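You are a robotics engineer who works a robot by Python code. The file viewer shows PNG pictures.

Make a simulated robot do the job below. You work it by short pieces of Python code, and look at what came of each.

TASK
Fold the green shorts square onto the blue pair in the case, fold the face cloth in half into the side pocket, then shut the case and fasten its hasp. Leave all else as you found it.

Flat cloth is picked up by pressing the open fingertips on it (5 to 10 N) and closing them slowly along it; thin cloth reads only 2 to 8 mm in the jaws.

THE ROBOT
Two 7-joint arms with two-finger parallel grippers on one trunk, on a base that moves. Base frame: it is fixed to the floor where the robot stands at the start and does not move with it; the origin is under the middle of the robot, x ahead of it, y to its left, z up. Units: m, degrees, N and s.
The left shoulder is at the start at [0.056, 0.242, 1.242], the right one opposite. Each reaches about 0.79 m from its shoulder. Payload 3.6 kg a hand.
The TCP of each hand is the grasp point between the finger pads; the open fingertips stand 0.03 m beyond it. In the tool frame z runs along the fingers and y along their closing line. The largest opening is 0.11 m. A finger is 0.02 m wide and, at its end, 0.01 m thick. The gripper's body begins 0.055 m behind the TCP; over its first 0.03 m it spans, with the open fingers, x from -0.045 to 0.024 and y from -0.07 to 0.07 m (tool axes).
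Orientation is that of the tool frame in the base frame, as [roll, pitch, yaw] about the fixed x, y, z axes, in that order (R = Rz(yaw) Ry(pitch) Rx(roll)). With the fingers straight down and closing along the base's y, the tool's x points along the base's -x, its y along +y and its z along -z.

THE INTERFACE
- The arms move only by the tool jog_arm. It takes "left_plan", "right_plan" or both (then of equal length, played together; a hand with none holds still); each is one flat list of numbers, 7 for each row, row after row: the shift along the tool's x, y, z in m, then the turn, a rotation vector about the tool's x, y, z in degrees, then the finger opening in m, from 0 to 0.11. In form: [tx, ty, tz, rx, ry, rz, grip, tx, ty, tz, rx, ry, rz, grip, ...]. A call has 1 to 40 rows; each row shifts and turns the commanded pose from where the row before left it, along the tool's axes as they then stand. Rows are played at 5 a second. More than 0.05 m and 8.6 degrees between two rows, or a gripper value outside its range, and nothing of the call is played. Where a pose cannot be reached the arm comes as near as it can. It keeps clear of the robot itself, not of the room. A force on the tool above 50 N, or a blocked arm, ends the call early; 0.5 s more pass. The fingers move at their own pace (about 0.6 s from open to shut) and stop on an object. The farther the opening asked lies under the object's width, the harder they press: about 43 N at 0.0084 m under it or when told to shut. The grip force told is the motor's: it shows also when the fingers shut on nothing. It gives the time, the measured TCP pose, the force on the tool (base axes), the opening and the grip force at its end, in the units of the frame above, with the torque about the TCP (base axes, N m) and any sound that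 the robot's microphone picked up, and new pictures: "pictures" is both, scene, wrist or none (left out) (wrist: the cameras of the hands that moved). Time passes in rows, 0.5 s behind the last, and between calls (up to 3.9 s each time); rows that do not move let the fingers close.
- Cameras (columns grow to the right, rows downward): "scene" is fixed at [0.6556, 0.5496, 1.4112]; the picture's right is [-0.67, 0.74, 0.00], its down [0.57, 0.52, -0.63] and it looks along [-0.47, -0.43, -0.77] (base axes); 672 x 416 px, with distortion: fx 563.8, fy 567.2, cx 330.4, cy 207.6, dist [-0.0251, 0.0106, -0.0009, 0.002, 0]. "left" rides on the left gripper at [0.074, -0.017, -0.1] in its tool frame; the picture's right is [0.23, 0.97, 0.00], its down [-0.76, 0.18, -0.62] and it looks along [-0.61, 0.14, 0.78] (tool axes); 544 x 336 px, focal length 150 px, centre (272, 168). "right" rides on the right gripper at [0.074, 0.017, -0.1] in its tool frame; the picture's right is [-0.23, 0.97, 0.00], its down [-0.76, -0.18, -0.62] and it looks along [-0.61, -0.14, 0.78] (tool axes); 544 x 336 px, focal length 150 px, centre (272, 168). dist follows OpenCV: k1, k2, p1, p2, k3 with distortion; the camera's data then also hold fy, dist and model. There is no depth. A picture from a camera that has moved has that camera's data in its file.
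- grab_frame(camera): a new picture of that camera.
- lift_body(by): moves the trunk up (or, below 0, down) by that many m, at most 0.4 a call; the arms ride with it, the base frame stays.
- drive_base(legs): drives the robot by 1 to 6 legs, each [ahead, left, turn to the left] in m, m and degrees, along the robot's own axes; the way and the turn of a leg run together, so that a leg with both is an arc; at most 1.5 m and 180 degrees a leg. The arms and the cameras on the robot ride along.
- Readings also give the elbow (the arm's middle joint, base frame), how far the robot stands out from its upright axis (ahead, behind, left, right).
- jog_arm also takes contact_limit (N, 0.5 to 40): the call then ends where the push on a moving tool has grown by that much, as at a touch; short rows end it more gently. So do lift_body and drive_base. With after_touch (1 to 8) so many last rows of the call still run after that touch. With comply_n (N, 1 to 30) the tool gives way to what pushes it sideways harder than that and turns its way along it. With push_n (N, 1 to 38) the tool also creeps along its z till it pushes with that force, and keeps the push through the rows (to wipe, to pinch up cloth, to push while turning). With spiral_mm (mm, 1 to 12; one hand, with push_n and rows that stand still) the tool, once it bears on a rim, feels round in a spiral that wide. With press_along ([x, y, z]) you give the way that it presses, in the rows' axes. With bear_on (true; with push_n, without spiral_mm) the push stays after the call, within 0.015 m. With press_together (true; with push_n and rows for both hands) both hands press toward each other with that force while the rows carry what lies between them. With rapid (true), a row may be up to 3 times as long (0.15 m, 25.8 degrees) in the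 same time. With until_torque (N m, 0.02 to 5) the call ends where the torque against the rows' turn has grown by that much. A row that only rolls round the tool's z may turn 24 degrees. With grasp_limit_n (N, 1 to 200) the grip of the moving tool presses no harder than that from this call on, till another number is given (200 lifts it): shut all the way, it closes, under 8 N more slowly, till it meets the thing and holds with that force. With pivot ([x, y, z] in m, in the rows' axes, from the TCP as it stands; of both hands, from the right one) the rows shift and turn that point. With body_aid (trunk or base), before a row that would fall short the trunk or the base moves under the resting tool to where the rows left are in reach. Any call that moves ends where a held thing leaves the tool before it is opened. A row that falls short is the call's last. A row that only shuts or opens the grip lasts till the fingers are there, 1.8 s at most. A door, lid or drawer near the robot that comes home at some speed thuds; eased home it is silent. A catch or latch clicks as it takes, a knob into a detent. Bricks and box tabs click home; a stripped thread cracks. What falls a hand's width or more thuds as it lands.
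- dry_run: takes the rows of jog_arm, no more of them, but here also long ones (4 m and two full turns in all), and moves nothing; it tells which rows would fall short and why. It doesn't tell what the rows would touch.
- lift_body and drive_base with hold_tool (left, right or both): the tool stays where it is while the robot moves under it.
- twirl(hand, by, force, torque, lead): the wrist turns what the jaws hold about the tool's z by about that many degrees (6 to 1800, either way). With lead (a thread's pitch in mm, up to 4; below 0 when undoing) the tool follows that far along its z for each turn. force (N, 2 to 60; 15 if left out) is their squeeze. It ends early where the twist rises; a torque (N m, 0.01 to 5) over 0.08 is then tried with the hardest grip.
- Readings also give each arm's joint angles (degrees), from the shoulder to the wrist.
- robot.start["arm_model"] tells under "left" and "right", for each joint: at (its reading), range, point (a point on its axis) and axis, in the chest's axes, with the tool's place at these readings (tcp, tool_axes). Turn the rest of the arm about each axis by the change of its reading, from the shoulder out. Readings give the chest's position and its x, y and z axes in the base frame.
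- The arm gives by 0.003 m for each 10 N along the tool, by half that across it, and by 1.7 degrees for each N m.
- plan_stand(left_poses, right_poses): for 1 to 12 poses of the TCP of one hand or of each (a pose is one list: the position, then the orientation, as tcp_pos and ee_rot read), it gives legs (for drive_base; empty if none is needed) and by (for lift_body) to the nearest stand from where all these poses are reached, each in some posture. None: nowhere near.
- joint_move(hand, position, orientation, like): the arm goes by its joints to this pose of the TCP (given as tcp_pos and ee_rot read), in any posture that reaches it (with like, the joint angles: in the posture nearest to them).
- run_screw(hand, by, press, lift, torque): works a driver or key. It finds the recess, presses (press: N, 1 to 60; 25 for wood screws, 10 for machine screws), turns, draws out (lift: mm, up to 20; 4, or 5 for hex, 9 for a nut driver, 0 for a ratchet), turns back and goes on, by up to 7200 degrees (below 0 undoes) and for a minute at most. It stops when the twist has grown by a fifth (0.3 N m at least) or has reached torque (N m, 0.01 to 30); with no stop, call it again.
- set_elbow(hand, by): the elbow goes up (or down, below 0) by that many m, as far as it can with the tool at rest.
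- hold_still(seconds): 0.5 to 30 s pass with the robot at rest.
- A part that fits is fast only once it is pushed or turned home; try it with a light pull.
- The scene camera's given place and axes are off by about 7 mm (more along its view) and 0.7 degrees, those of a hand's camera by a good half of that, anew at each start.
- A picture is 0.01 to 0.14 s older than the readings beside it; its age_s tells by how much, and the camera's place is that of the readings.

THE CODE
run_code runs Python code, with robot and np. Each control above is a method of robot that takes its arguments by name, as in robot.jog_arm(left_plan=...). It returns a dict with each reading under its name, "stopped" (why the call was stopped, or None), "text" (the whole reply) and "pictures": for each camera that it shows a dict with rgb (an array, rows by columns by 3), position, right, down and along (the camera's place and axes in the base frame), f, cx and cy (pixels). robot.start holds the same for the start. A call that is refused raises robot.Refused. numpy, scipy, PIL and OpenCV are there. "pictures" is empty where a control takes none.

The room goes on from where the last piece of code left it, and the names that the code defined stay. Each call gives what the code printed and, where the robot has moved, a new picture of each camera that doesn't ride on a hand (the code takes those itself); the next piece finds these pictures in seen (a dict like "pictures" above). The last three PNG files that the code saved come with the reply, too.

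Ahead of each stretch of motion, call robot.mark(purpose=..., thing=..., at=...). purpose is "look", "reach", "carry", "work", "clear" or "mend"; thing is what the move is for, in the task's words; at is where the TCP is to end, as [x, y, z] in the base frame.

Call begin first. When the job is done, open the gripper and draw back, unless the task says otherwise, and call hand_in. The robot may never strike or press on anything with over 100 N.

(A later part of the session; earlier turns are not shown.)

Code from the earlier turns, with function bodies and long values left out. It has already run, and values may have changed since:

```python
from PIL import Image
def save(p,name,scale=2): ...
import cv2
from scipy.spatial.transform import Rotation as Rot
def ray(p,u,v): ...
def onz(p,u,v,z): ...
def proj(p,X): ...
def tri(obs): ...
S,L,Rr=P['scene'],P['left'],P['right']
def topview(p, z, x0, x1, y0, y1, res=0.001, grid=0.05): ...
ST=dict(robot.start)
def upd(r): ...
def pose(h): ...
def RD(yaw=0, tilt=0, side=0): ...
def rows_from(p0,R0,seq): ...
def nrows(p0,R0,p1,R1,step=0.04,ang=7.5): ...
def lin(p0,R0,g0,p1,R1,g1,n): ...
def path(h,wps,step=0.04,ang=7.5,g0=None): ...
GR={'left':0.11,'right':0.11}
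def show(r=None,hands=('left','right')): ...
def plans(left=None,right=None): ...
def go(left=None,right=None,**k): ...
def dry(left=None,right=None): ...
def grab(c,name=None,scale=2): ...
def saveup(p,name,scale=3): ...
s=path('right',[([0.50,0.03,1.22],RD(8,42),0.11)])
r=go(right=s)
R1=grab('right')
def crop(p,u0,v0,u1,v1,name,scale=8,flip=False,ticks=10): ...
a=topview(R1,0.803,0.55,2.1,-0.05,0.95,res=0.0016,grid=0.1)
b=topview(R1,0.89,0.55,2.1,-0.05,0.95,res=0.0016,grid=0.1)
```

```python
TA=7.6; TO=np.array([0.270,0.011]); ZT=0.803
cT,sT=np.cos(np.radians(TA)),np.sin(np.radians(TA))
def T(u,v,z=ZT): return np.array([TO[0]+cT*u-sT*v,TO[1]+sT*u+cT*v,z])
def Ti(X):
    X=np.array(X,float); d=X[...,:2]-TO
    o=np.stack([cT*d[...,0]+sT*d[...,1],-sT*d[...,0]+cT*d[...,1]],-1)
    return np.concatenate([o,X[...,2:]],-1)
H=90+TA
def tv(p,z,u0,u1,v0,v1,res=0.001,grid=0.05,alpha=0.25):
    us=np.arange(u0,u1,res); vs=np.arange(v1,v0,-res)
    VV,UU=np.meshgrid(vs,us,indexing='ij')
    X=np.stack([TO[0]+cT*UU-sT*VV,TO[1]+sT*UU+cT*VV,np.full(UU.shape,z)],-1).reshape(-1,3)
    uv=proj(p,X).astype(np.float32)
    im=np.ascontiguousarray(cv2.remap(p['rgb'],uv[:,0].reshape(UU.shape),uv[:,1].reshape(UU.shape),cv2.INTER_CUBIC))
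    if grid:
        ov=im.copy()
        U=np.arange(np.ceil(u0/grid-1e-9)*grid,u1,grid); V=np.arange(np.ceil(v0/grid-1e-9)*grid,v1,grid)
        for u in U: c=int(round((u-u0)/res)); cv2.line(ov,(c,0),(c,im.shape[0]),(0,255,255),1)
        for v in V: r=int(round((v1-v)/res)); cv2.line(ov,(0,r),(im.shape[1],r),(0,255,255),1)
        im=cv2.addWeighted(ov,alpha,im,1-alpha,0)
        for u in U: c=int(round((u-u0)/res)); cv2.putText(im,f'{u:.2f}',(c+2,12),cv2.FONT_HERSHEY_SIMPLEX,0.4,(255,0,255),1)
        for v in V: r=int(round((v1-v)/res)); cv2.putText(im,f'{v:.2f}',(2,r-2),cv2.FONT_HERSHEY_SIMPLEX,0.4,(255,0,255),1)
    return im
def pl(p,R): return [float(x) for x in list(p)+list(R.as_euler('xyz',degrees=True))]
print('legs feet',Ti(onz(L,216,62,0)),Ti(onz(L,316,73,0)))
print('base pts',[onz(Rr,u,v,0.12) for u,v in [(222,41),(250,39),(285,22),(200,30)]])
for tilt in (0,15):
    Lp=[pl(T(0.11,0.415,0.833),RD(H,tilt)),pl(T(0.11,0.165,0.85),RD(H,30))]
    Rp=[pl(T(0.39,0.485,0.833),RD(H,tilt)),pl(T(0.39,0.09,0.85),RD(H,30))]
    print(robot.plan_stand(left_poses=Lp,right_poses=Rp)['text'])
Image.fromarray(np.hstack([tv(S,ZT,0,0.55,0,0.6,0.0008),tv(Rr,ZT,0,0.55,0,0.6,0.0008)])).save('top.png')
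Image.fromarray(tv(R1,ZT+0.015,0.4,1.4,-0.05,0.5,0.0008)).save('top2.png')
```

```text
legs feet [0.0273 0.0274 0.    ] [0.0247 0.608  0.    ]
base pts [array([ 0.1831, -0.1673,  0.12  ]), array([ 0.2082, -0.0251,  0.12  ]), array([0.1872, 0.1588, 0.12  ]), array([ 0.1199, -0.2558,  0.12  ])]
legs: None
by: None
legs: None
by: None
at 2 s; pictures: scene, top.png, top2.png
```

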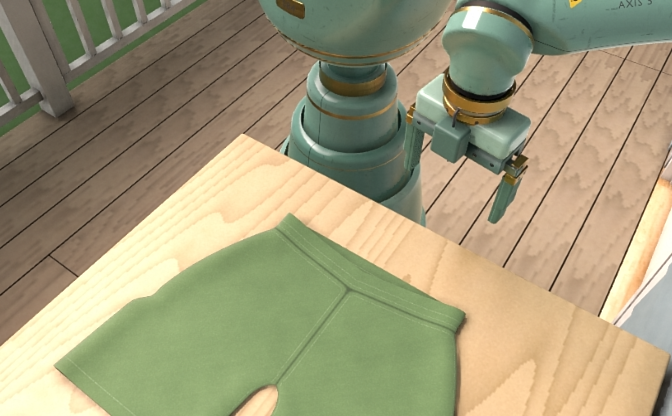

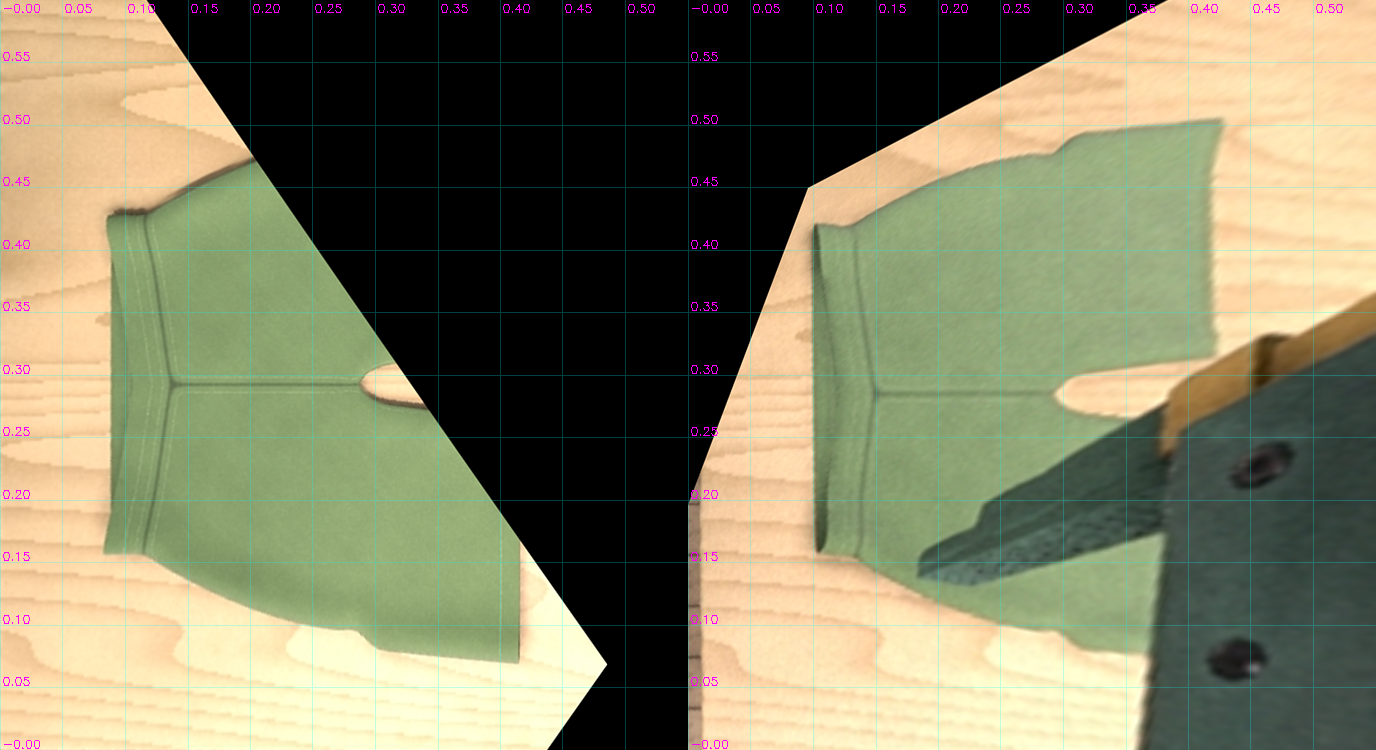

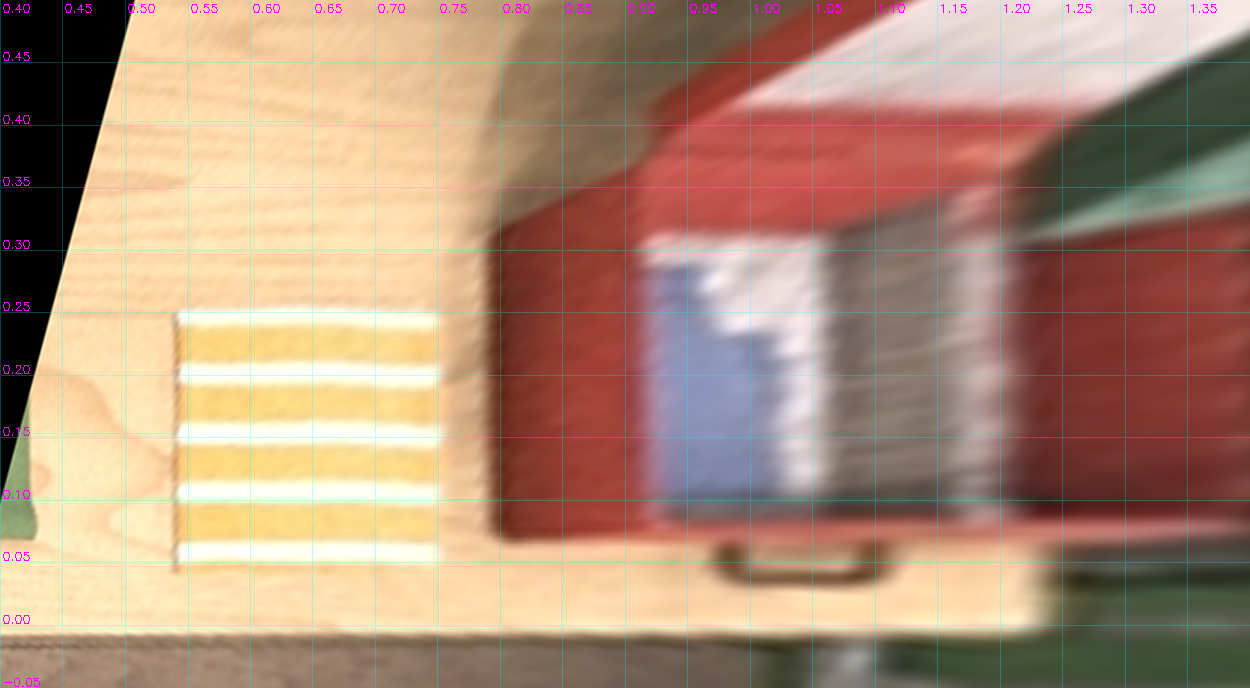

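```python
for d in (0.20,0.25,0.30):
  for tilt in (0,15,30):
    Lp=[pl([d+0.415,0.14,0.833],RD(0,tilt))]
    Rp=[pl([d+0.485,-0.14,0.833],RD(0,tilt))]
    print(d,tilt,robot.plan_stand(left_poses=Lp,right_poses=Rp)['text'].replace('\n',' '))
s=path('right',[([0.70,-0.14,0.833],RD(0,10),0.11)])
dry(right=s)
AM=robot.start['arm_model']
def fk(h,q,allp=False):
    m=AM[h]; Rm=Rot.identity(); t=np.zeros(3); pts=[]
    for i in range(7):
        p=np.array(m['point'][i]); a=np.array(m['axis'][i]); a=a/np.linalg.norm(a)
        pts.append(Rm.apply(p)+t)
        Ri=Rot.from_rotvec(a*np.radians(q[i]-m['at'][i]))
        t=Rm.apply(p-Ri.apply(p))+t; Rm=Rm*Ri
    P_=Rm.apply(m['tcp'])+t; R_=Rm*Rot.from_matrix(np.array(m['tool_axes']).T)
    return (P_,R_,np.array(pts)) if allp else (P_,R_)
def chest(): return np.array(ST['chest position']),Rot.from_matrix(np.array(ST['chest axes']).T)
c,Rc=chest(); p,R=fk('right',ST['right_joint angles']); print(Rc.apply(p)+c,(Rc*R).as_euler('xyz',degrees=True))
```

```text
0.2 0 legs: [[0.075, -0.15, 0.0], [0.0, 0.0, 15.0]] by: -0.2
0.2 15 legs: [] by: -0.3
0.2 30 legs: [] by: -0.2
0.25 0 legs: [[0.45, -0.225, 0.0]] by: 0.0
0.25 15 legs: [[0.075, -0.15, 0.0], [0.0, 0.0, 15.0]] by: -0.2
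0.25 30 legs: [] by: -0.3
0.3 0 legs: [[0.45, -0.225, 0.0]] by: 0.0
0.3 15 legs: [[0.45, -0.225, 0.0]] by: 0.0
0.3 30 legs: [[0.075, -0.15, 0.0], [0.0, 0.0, 15.0]] by: -0.2
right hand would fall short: row 11, 12 (row 11: the arm is stretched; short by 0.03 m and 2.0 degrees; the last pose is in reach with the trunk moved by -0.2 m; with body_aid the robot looks for a place from which the rows are in reach)
[0.5004 0.029  1.2208] [ 179.8923   41.8219 -172.3638]
at 2 s; pictures: scene
```

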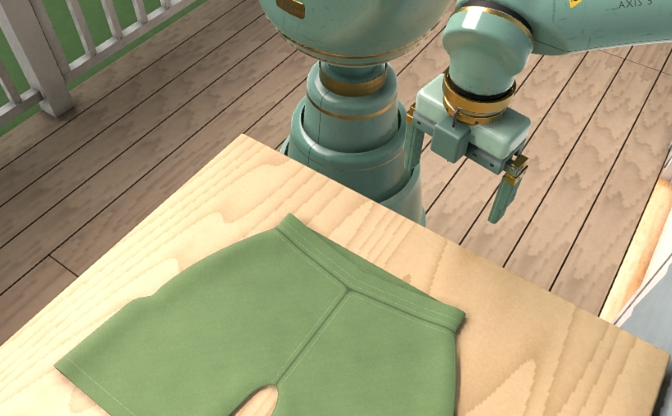

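```python
S1=seen['scene']
im=np.array(Image.fromarray(S1['rgb']).resize((672*2,416*2),Image.LANCZOS))
th=np.linspace(0,2*np.pi,80)
for z,rad,cx,col in [(1.05,0.12,0.01,(255,0,0)),(1.0,0.09,0.01,(255,0,255)),(0.9,0.06,0,(0,0,255)),(0.8,0.09,0,(255,255,0)),(0.6,0.13,0,(0,255,255))]:
    uv=proj(S1,np.stack([cx+rad*np.cos(th),rad*np.sin(th),np.full(80,z)],1))*2
    cv2.polylines(im,[uv.astype(np.int32)],True,col,1)
    cv2.putText(im,f'{z},{rad}',tuple(uv[10].astype(int)),cv2.FONT_HERSHEY_SIMPLEX,0.5,col,1)
Image.fromarray(im[:520,400:1000]).resize((1200,1040)).save('c.png')
```

```text
at 2 s; pictures: c.png
```

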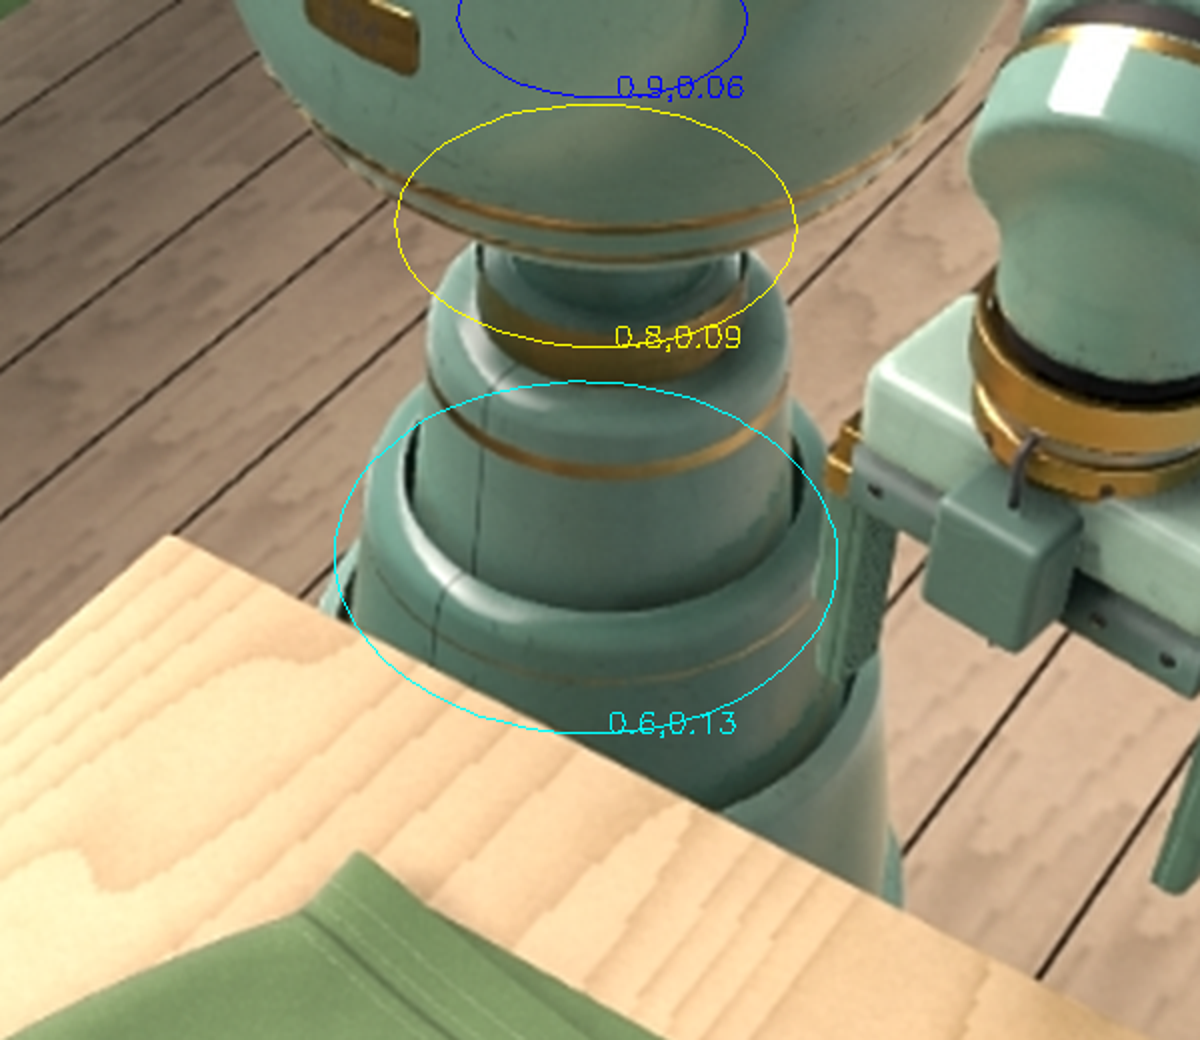

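```python
def base_T():
    x,y,h=ST['robot x, y, heading']; u,v=Ti([x,y,0])[:2]; return np.array([u,v,h-TA])
def twist(a,b):
    th=np.radians(b[2]-a[2]); h=np.radians(a[2]); d=np.array(b[:2])-np.array(a[:2])
    d=np.array([[np.cos(h),np.sin(h)],[-np.sin(h),np.cos(h)]])@d
    if abs(th)>1e-6:
        k=(th/2)/np.sin(th/2); c,s=np.cos(-th/2),np.sin(-th/2); d=k*np.array([[c,-s],[s,c]])@d
    return [float(d[0]),float(d[1]),float(np.degrees(th))]
leg=twist(base_T(),[-0.15,-0.37,45]); print(base_T(),leg)
robot.mark(purpose='reach',thing='the green shorts',at=[float(x) for x in T(0.18,0.0,1.22)])
r=upd(robot.drive_base(legs=[leg])); show(r); print(base_T())
L2=grab('left'); R2=grab('right'); saveup(L2,'l.png',2); saveup(R2,'r.png',3)
```

```text
[-0.2696  0.024  -7.6   ] [-0.013494796844294995, -0.42632847482535496, 52.6]
stopped: None
left [0.0318, 0.0337, 0.9412] [-179.7, -0.1, -127.7] F [-0.2, 0.1, 0.3] w 0.1099 0.0 elb [-0.2481, -0.0239, 1.1821] q [-45.2, 75.9, 26.4, 143.0, 94.8, -98.8, 76.0]
right [0.4532, 0.0363, 1.2204] [179.9, 41.9, -120.0] F [-0.7, -0.3, 0.3] w 0.1099 0.0 elb [0.6051, -0.265, 1.332] q [112.0, 11.4, -85.2, 101.8, 100.3, -108.3, 117.3]
t 5.0 base [0.1678, -0.3794, 52.5] chest [0.1934, -0.3482, 1.2441] out [0.53, 0.28, 0.62, 0.33]
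[-0.1529 -0.3735 44.9   ]
at 5 s; pictures: scene, l.png, r.png
```

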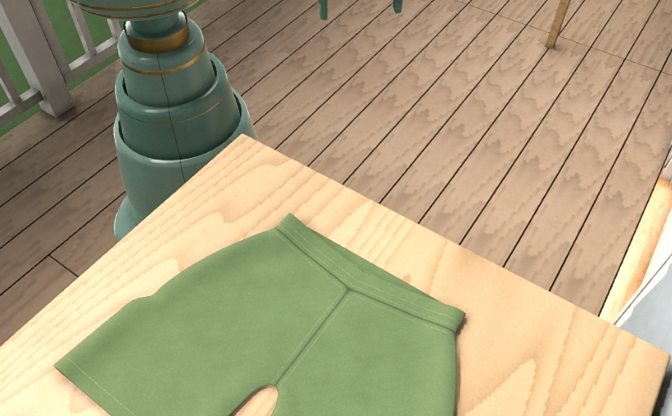

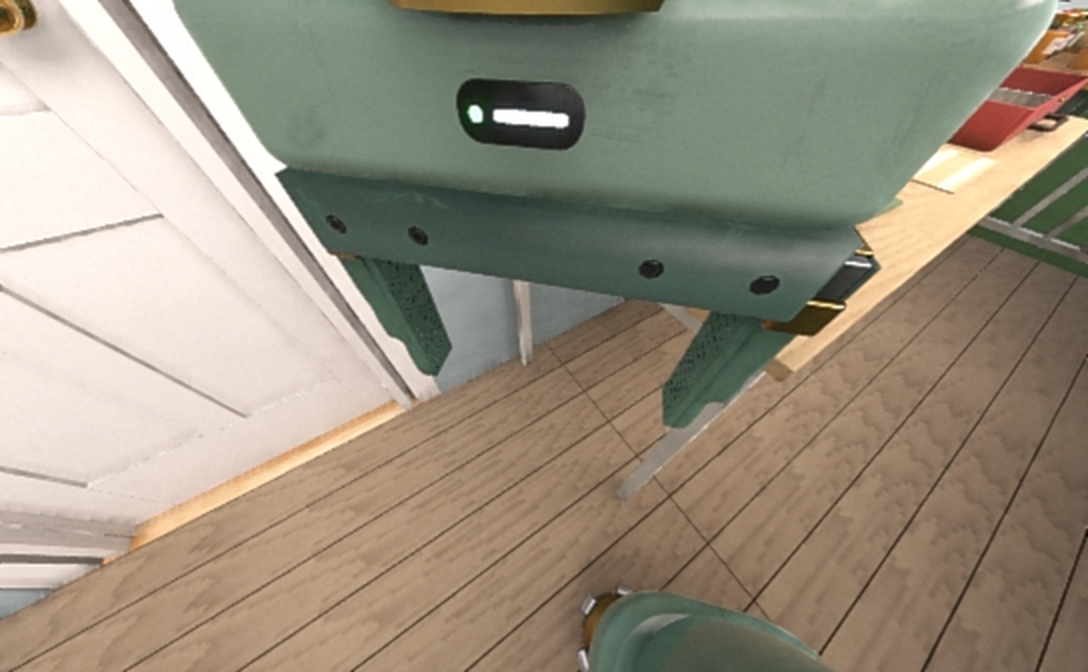

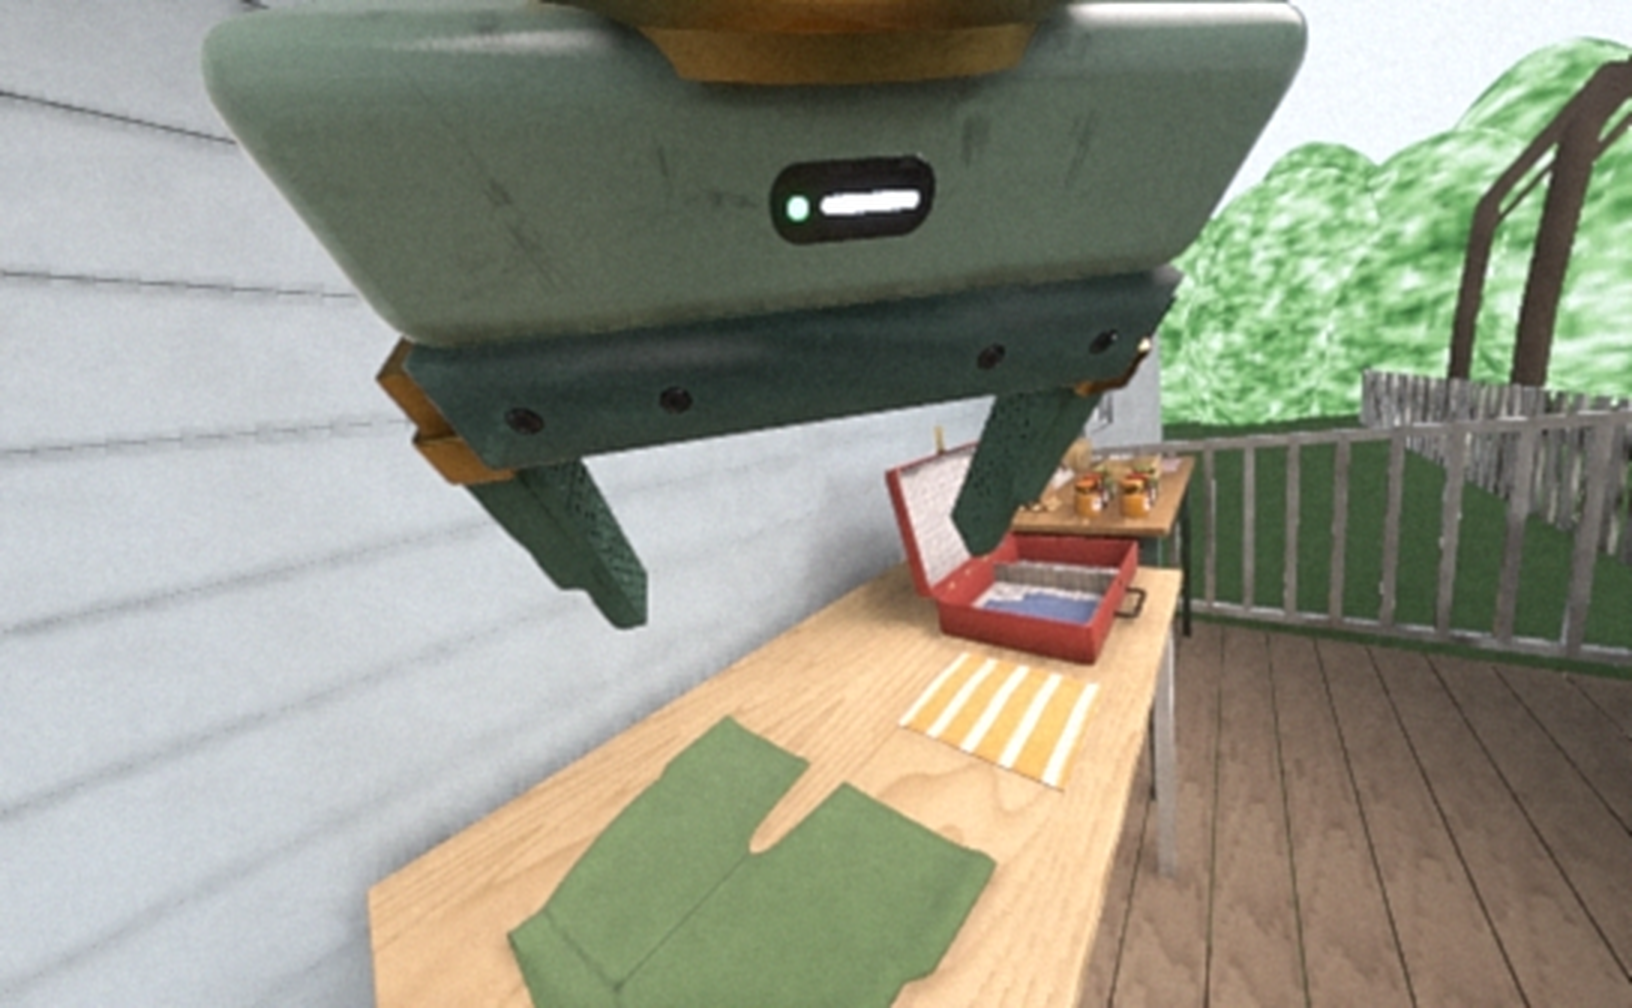

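```python
crop(R2,150,105,255,205,'c.png',scale=10,flip=True)
Image.fromarray(tv(R2,ZT+0.003,0.0,1.3,-0.05,0.6,0.0009)).save('top2.png')
from scipy.optimize import least_squares
def chest_at(u,v,h,dz=0):
    Rb=Rot.from_euler('z',h+TA,degrees=True); Rc=Rb*Rot.from_euler('y',5.82,degrees=True)
    return T(u,v,0)+Rb.apply([0.0372,0.001,1.244+dz]),Rc
def ik(h,p,R,ch,q0,w=0.0003):
    c,Rc=ch; pc=Rc.inv().apply(np.array(p)-c); Rr_=Rc.inv()*R
    rg=np.array(AM[h]['range']); q0=np.clip(np.array(q0,float),rg[:,0]+1.01,rg[:,1]-1.01)
    def f(q):
        a,b=fk(h,q); return np.concatenate([(a-pc)*10,(b*Rr_.inv()).as_rotvec()*2,(q-q0)*w])
    s=least_squares(f,q0,bounds=(rg[:,0]+1,rg[:,1]-1)); a,b,pts=fk(h,s.x,True)
    return s.x,np.linalg.norm(a-pc),np.degrees((b*Rr_.inv()).magnitude()),Rc.apply(pts)+c
for dz in (-0.08,-0.14):
  ch=chest_at(0.26,-0.22,94,dz)
  for h,p,t in [('left',T(0.115,0.41,0.833),15),('left',T(0.115,0.17,0.85),30),('right',T(0.385,0.48,0.833),15),('right',T(0.385,0.48,0.833),20),('right',T(0.385,0.10,0.85),30)]:
    q,e,ea,pts=ik(h,p,RD(H,t),ch,ST[h+'_joint angles']); print(dz,h,Ti(p),t,q.round(0),round(e,4),round(ea,1),Ti(pts[3]))
```

```text
-0.08 left [0.115 0.41  0.833] 15 [-65. 146.  44.  98.  92. -34.  71.] 0.1293 17.0 [-0.1612  0.0698  1.2315]
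-0.08 left [0.115 0.17  0.85 ] 30 [-65. 146.  40. 133.  54. -60. 131.] 0.0407 8.0 [-0.1625  0.0694  1.2299]
-0.08 right [0.385 0.48  0.833] 15 [ 81.  -1. -85.  13.  97. -73.  40.] 0.0019 0.4 [0.4428 0.1525 1.0861]
-0.08 right [0.385 0.48  0.833] 20 [ 80.   9. -88.  33.  91. -70.  52.] 0.0001 0.0 [0.4943 0.1557 1.0804]
-0.08 right [0.385 0.1   0.85 ] 30 [  79.   36. -116.  143.   67. -118.  157.] 0.006 0.9 [0.6414 0.1167 1.0739]
-0.14 left [0.115 0.41  0.833] 15 [-65. 146.  51.  96.  98. -42.  70.] 0.1004 16.3 [-0.1593  0.0704  1.1743]
-0.14 left [0.115 0.17  0.85 ] 30 [-65. 146.  51. 136.  68. -74. 131.] 0.0167 3.9 [-0.1593  0.0704  1.1744]
-0.14 right [0.385 0.48  0.833] 15 [ 86.   8. -83.  31.  98. -84.  53.] 0.0001 0.0 [0.4881 0.1623 1.0509]
-0.14 right [0.385 0.48  0.833] 20 [ 85.  13. -86.  43.  93. -79.  59.] 0.0001 0.0 [0.5193 0.161  1.0478]
-0.14 right [0.385 0.1   0.85 ] 30 [  97.   30. -115.  143.   87. -113.  160.] 0.0257 5.5 [0.6093 0.1455 1.0951]
at 5 s; pictures: c.png, top2.png
```

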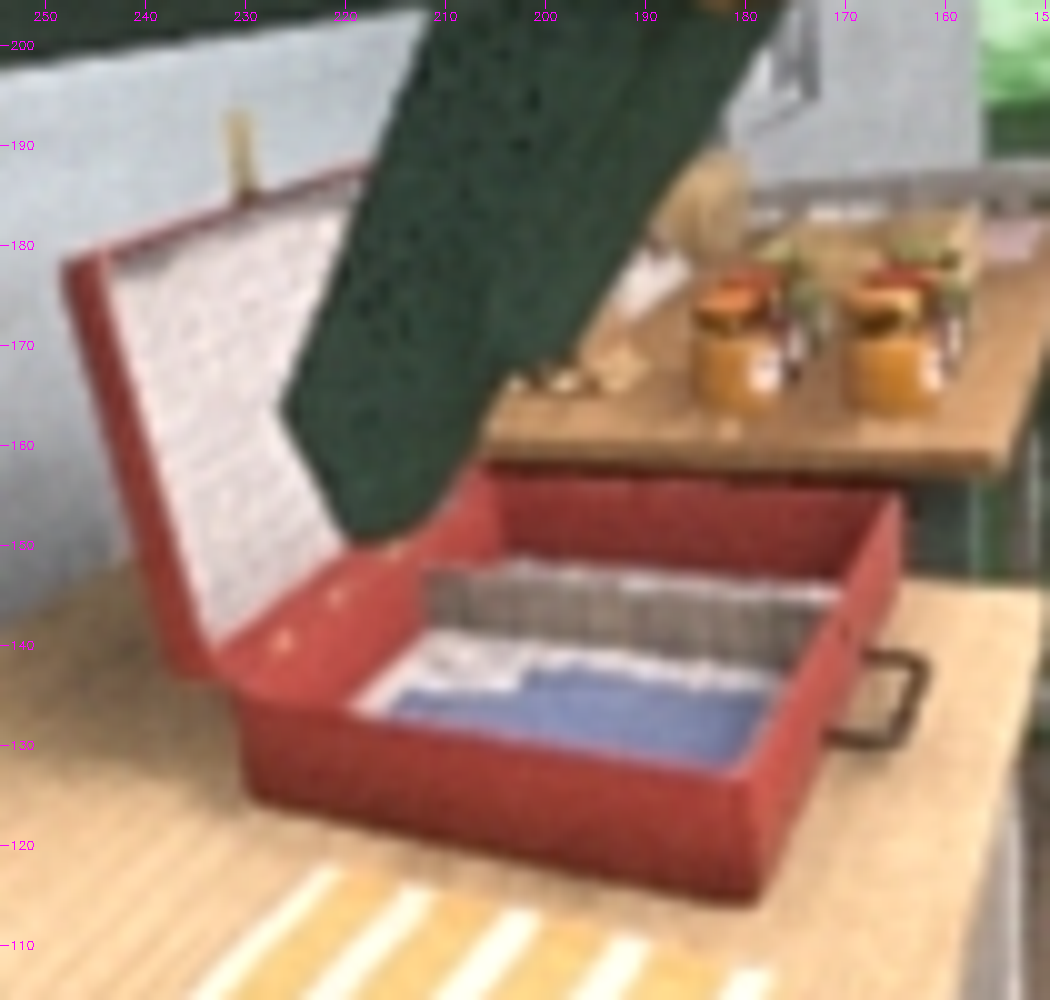

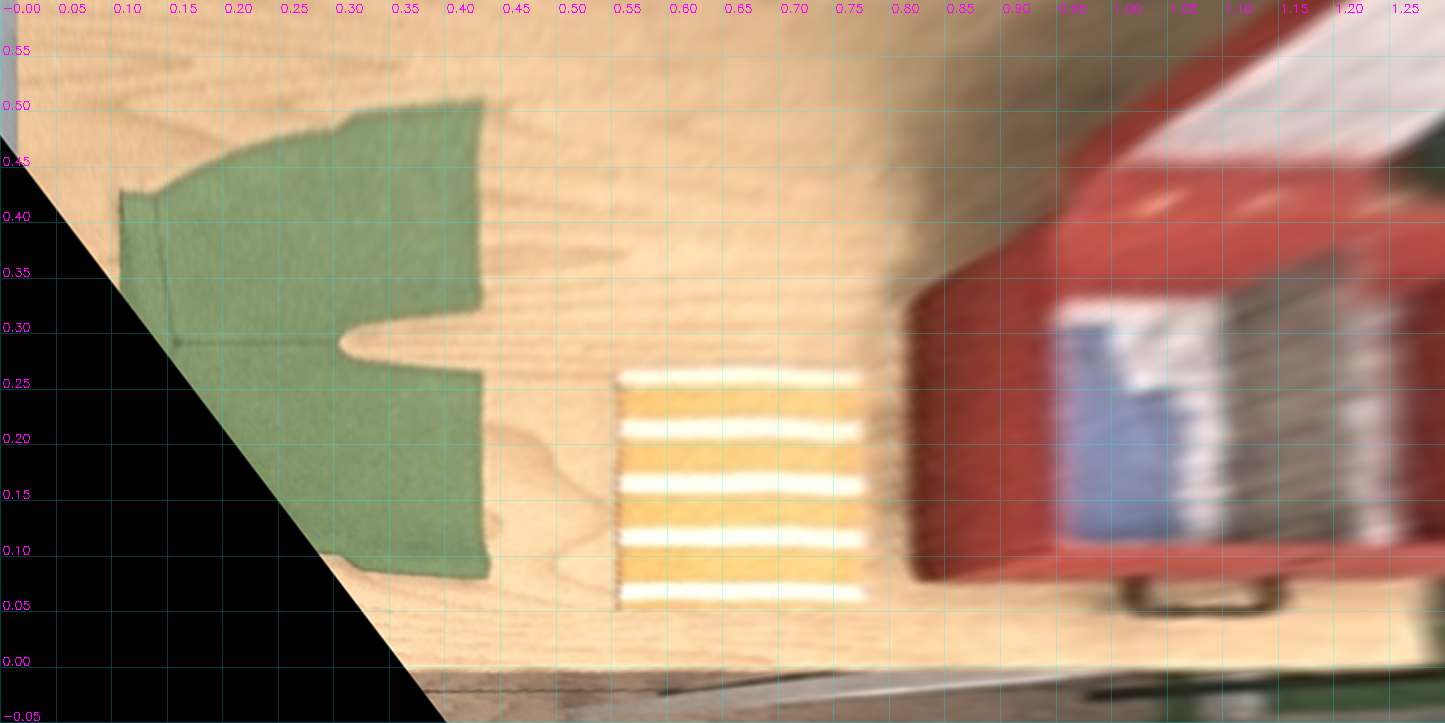

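```python
leg=twist(base_T(),[0.27,-0.21,94]); print(leg)
robot.mark(purpose='reach',thing='the green shorts',at=[float(x) for x in T(0.21,0.29,1.22)])
r=upd(robot.drive_base(legs=[leg])); show(r); print(base_T())
L3=grab('left'); R3=grab('right'); saveup(L3,'l.png',2); saveup(R3,'r.png',2)
print(Ti(pose('left')[0]),Ti(pose('right')[0]))
```

```text
[0.3109409096175847, -0.3492343333294351, 49.1]
stopped: None
left [0.1662, 0.0077, 0.9406] [-179.7, -0.1, -78.8] F [-0.1, 0.2, 0.1] w 0.1099 0.1 elb [0.026, -0.2411, 1.1821] q [-45.2, 76.0, 26.4, 143.0, 94.8, -98.8, 76.0]
right [0.4415, 0.3269, 1.2204] [179.9, 41.9, -71.1] F [-0.1, -0.5, 0.2] w 0.1099 0.1 elb [0.7692, 0.2429, 1.3319] q [112.0, 11.4, -85.2, 101.8, 100.3, -108.3, 117.3]
t 9.2 base [0.5671, -0.1559, 101.2] chest [0.5601, -0.1218, 1.2439] out [0.53, 0.32, 0.62, 0.33]
[ 0.2724 -0.2047 93.6   ]
[-0.1033  0.0105  0.9406] [0.2118 0.2904 1.2204]
at 9 s; pictures: scene, l.png, r.png
```

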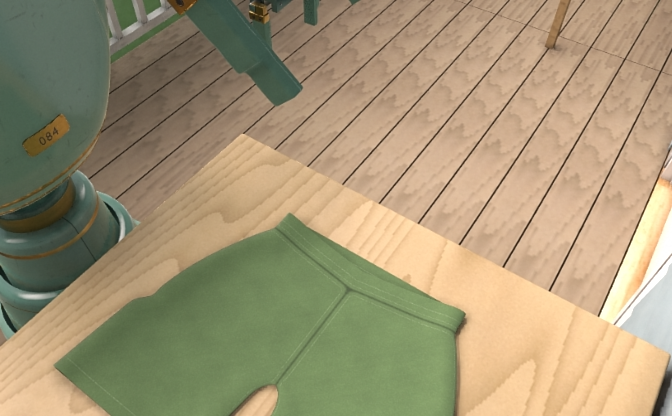

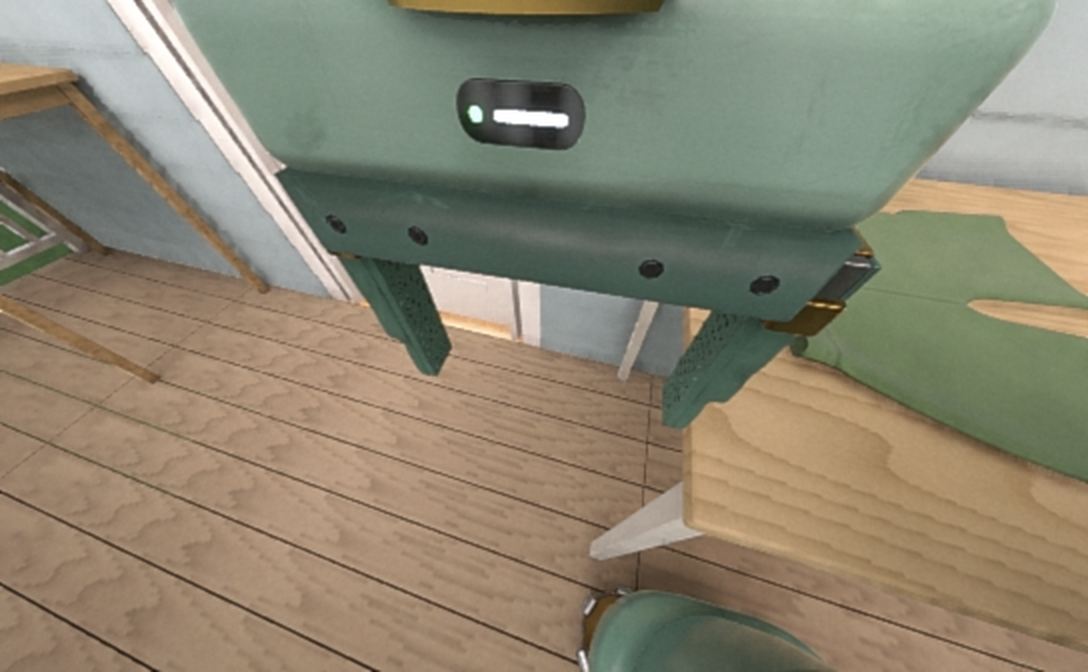

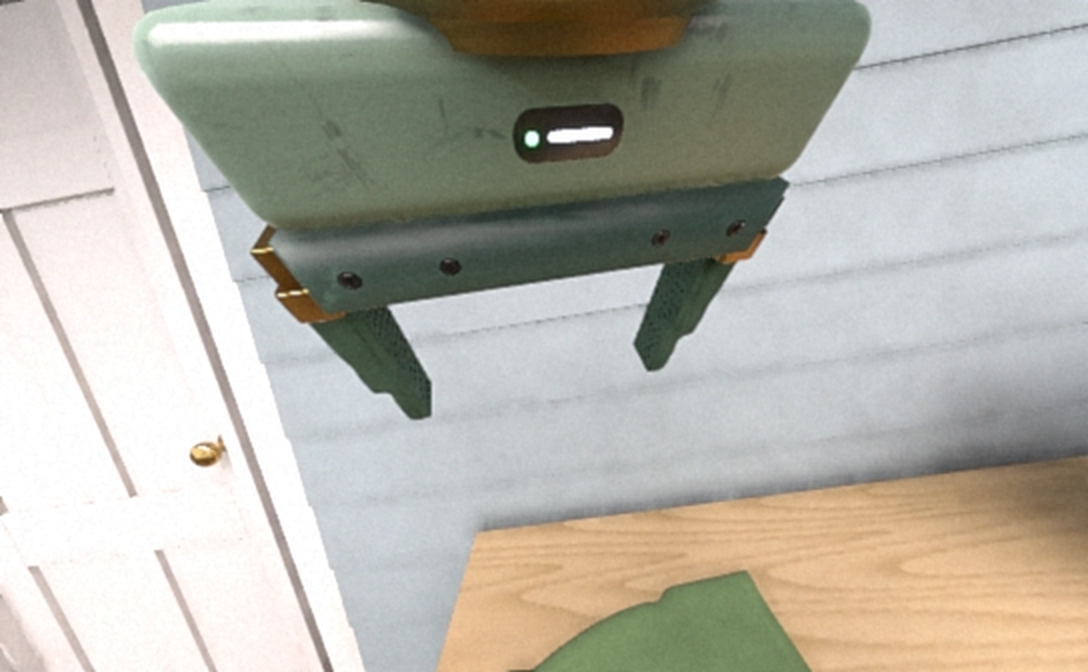

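```python
def tip(u,v,z,R):
    # TCP for a fingertip centre at (u,v,z)
    return T(u,v,z)-R.apply([0,0,0.03])
RL=RD(H,12); RR_=RD(H,15)
pL=tip(0.128,0.405,ZT+0.15,RL); pR=tip(0.378,0.478,ZT+0.15,RR_)
n=13
sl=path('left',[(pL,RL,0.05,n)]); sr=path('right',[(pR,RR_,0.05,n)])
dry(left=sl,right=sr)
ch=chest()
for q0 in ([80,20,-80,60,90,-80,60],[40,40,-40,60,90,-60,60],ST['left_joint angles']):
    q,e,ea,pts=ik('left',pL,RL,ch,q0); print(q.round(0),e,ea,Ti(pts[3]))
```

```text
left hand would fall short: row 9, 10, 11, 12, 13 (row 9: joint 1, 2 at its end (1 is at the shoulder); short by 0.008 m and 0.0 degrees; another posture of the arm reaches the last pose; with body_aid the robot looks for a place from which the rows are in reach)
[ 85.  16. -84.  64.  99. -95.  73.] 6.382404224915885e-06 0.002089103123130623 [-0.0509  0.1323  1.1857]
[  74.   13.  -63.   64.   88. -109.   74.] 1.2170590212431722e-05 0.006266111017171035 [-0.0362  0.1227  1.1377]
[-65. 146.  53.  97. 103. -48.  70.] 0.08360792241992682 15.027805422459998 [-0.1435  0.0864  1.3149]
at 9 s; pictures: scene
```

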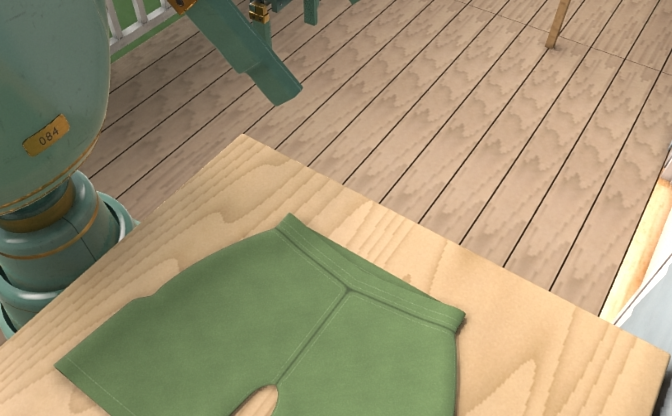

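```python
qL,e,ea,pts=ik('left',pL,RL,ch,[88,16,-88,64,100,-92,73]); print(qL)
q0=np.array(ST['left_joint angles']); c,Rc=chest()
for t in np.linspace(0,1,9):
    p,R,pts=fk('left',q0+(qL-q0)*t,True)
    print(Ti(Rc.apply(p)+c),(Rc*R).apply([0,0,1]).round(2),'elbow',Ti(Rc.apply(pts[3])+c))
dry(right=sr)
```

```text
[ 86.6506  16.4636 -88.0789  64.1675 101.1982 -91.992   72.9592]
[-0.1034  0.0102  0.9412] [ 0. -0. -1.] elbow [-0.2754 -0.2172  1.1824]
[-0.111   0.0358  0.9103] [ 0.11  0.02 -0.99] elbow [-0.2619 -0.2218  1.1368]
[-0.093   0.0708  0.878 ] [ 0.23  0.05 -0.97] elbow [-0.2431 -0.202   1.089 ]
[-0.0525  0.1172  0.8537] [ 0.34  0.07 -0.94] elbow [-0.2196 -0.1584  1.0501]
[0.0021 0.1707 0.8446] [ 0.42  0.06 -0.91] elbow [-0.1919 -0.0968  1.0298]
[0.0585 0.2255 0.8524] [ 0.43  0.04 -0.9 ] elbow [-0.1607 -0.0262  1.0344]
[0.1039 0.2796 0.8757] [ 0.35  0.04 -0.93] elbow [-0.1264  0.0424  1.0658]
[0.1283 0.3364 0.9158] [ 0.2   0.09 -0.98] elbow [-0.0898  0.0984  1.1213]
[0.128  0.3988 0.9823] [-0.03  0.21 -0.98] elbow [-0.0516  0.1337  1.1943]
every row is in reach
at 9 s; pictures: scene
```

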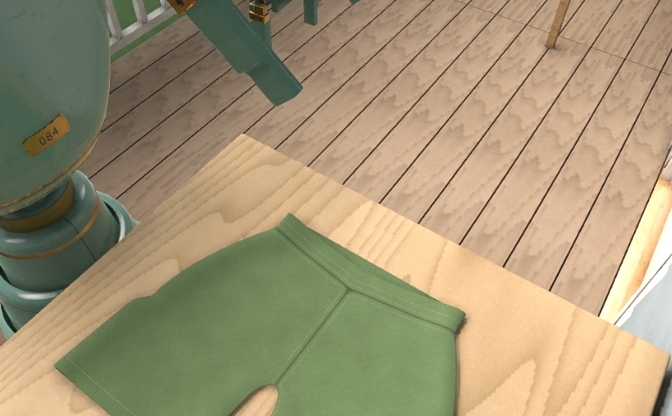

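```python
pm=T(-0.04,0.10,1.04)
qm,e,ea,pts=ik('left',pm,RD(H,6),ch,q0); print(qm,e)
for t in np.linspace(0,1,7):
    p,R,pts=fk('left',qm+(qL-qm)*t,True)
    print(Ti(Rc.apply(p)+c),(Rc*R).apply([0,0,1]).round(2),'elbow',Ti(Rc.apply(pts[3])+c))
sr=path('right',[(pR,RR_,0.05,9)]); sl=path('left',[(pm,RD(H,6),0.05,9)])
dry(left=sl,right=sr)
```

```text
[-43.0472 108.2291  41.4575 141.1912 110.1886 -85.93    87.0491] 1.3138174197343752e-05
[-0.04  0.1   1.04] [-0.01  0.1  -0.99] elbow [-0.2682 -0.0824  1.3021]
[-0.1324  0.1318  1.0272] [ 0.02  0.18 -0.98] elbow [-0.2849 -0.149   1.2527]
[-0.1627  0.1538  0.9755] [ 0.15  0.22 -0.96] elbow [-0.2776 -0.1624  1.1721]
[-0.1148  0.2013  0.9171] [ 0.32  0.22 -0.92] elbow [-0.247  -0.1143  1.1007]
[-0.0166  0.267   0.8935] [ 0.4   0.16 -0.9 ] elbow [-0.1959 -0.0241  1.0746]
[0.0783 0.3311 0.9144] [ 0.29  0.11 -0.95] elbow [-0.1288  0.071   1.1094]
[0.128  0.3988 0.9823] [-0.03  0.21 -0.98] elbow [-0.0516  0.1337  1.1943]
every row is in reach
at 9 s; pictures: scene
```

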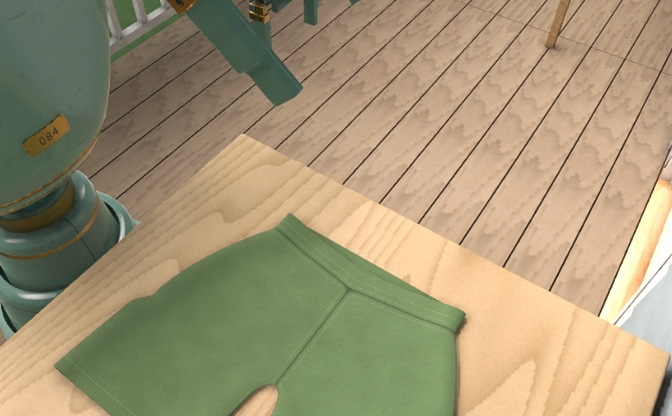

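```python
robot.mark(purpose='reach',thing='the green shorts',at=[float(x) for x in pR])
r=go(right=sr); show(r)
robot.mark(purpose='reach',thing='the green shorts',at=[float(x) for x in pL])
try:
    r=upd(robot.joint_move(hand='left',position=[float(x) for x in pL],orientation=[float(x) for x in RL.as_euler('xyz',degrees=True)],like=[float(x) for x in qL])); show(r)
except robot.Refused as e: print('refused',e)
L4=grab('left'); R4=grab('right'); saveup(L4,'l.png',2); saveup(R4,'r.png',2)
```

```text
stopped: None
left [0.1663, 0.0071, 0.9412] [-179.7, -0.1, -78.8] F [0.0, -0.3, 0.0] w 0.1099 0.1 elb [0.026, -0.2411, 1.1821] q [-45.2, 76.0, 26.4, 143.0, 94.8, -98.8, 76.0]
right [0.5824, 0.5259, 0.9818] [180.0, 15.1, -82.6] F [-0.2, -0.4, 0.1] w 0.05 0.1 elb [0.769, 0.2511, 1.189] q [85.3, 11.8, -82.7, 45.2, 95.8, -88.6, 64.4]
t 11.6 base [0.567, -0.1561, 101.2] chest [0.56, -0.1228, 1.2442] out [0.7, 0.32, 0.62, 0.35]
stopped: None
left [0.3444, 0.4233, 0.9821] [180.0, 11.9, -82.2] F [0.0, -0.1, -0.3] w 0.1099 0.0 elb [0.202, 0.1358, 1.192] q [86.2, 16.3, -87.0, 64.1, 100.8, -93.0, 73.4]
right [0.5825, 0.5268, 0.9815] [180.0, 15.1, -82.6] F [-0.2, -0.4, 0.1] w 0.05 0.1 elb [0.769, 0.2521, 1.1889] q [85.4, 11.9, -82.7, 45.4, 95.7, -88.6, 64.6]
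t 16.3 base [0.567, -0.1561, 101.2] chest [0.5603, -0.1219, 1.2435] out [0.7, 0.32, 0.37, 0.35]
at 16 s; pictures: scene, l.png, r.png
```

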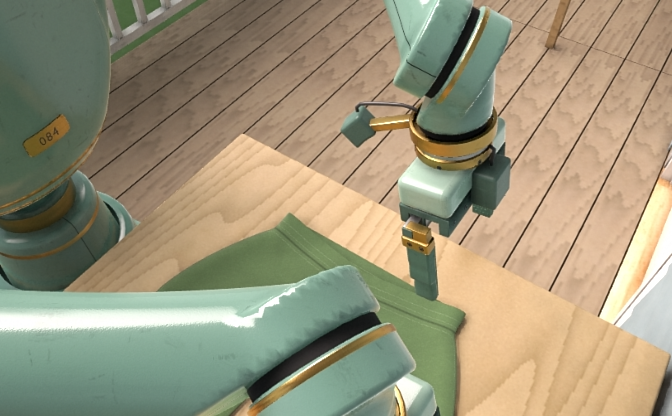

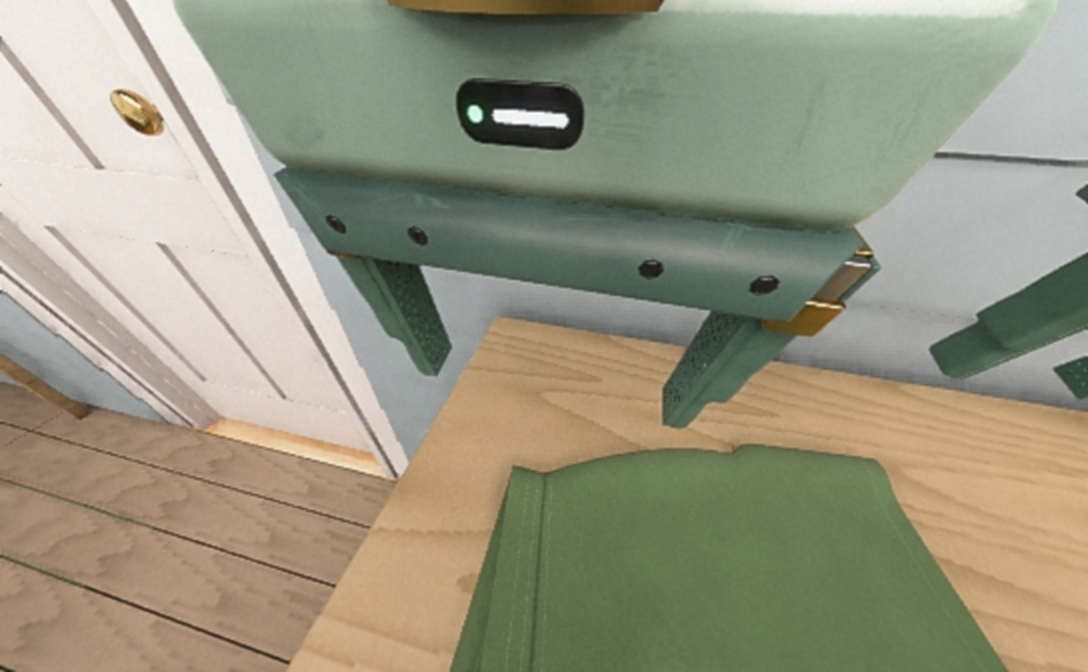

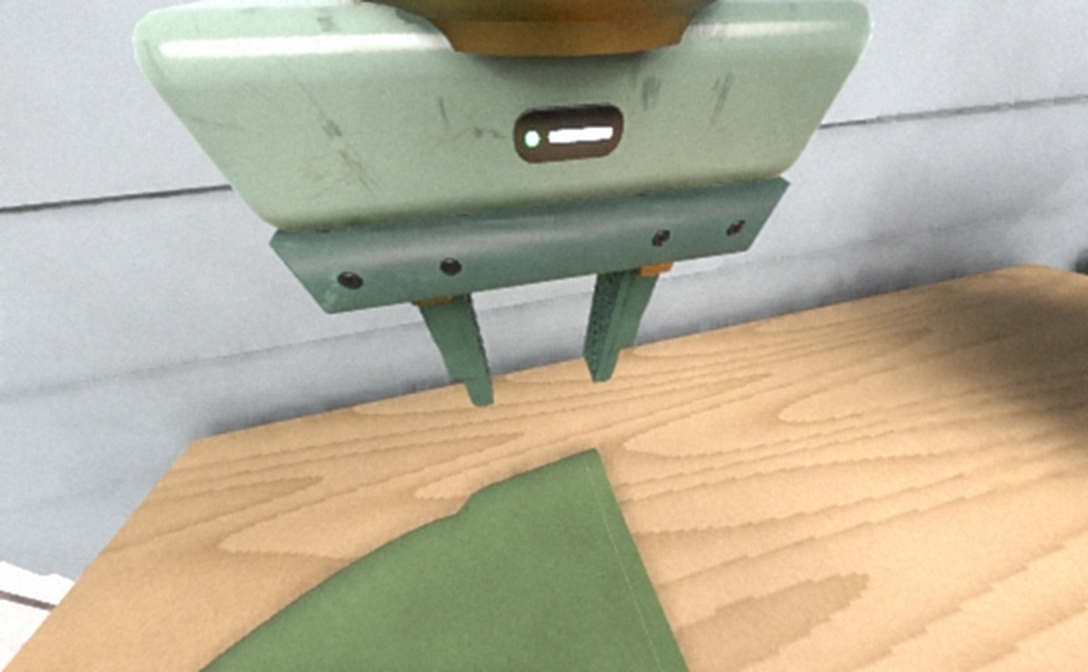

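```python
def up2(x,y,s=2): return (544-0.5-x/s, 336-0.5-y/s)
print('table far corner',[ (Ti(X),e) for X,e in [tri([(L4,*up2(496,318)),(R4,*up2(193,439)),(R3,*up2(477,533)),(R2,*up2(368,890,3))])]])
print('hem far',[ (Ti(X),e) for X,e in [tri([(L4,*up2(880,460)),(R4,*up2(597,449)),(R3,*up2(747,571)),(R2,*up2(728,715,3))])]])
print('waist far',[ (Ti(X),e) for X,e in [tri([(L4,*up2(513,465)),(S,465.5,312),(R2,*up2(507,934,3))])]])
Image.fromarray(np.hstack([tv(L4,ZT+0.008,0.0,0.55,0.2,0.68,0.0008),tv(R4,ZT+0.008,0.0,0.55,0.2,0.68,0.0008)])).save('top.png')
def fingers_overlay(p,h,name,box=(190,100,350,200),scale=8):
    P_,R_=pose(h); w=ST[h+'_gripper_width']
    u0,v0,u1,v1=box
    im=np.array(Image.fromarray(p['rgb'][v0:v1,u0:u1]).resize(((u1-u0)*scale,(v1-v0)*scale),Image.BICUBIC))
    for s in (-1,1):
        pts=np.array([[0.01,s*w/2,0.03],[-0.01,s*w/2,0.03],[-0.01,s*(w/2+0.01),0.03],[0.01,s*(w/2+0.01),0.03]])
        uv=(proj(p,R_.apply(pts)+P_)-[u0,v0]+0.5)*scale
        cv2.polylines(im,[uv.astype(np.int32)],True,(255,0,0),1)
    Image.fromarray(im[::-1,::-1]).save(name)
fingers_overlay(L4,'left','l.png'); fingers_overlay(R4,'right','r.png')
```

```text
table far corner [(array([0.0091, 0.6552, 0.7913]), [0.0063, 0.001, 0.0051, 0.0036])]
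hem far [(array([0.4334, 0.5187, 0.8067]), [0.0025, 0.0029, 0.0065, 0.0075])]
waist far [(array([0.1021, 0.425 , 0.8157]), [0.0022, 0.0094, 0.0074])]
at 16 s; pictures: top.png, l.png, r.png
```

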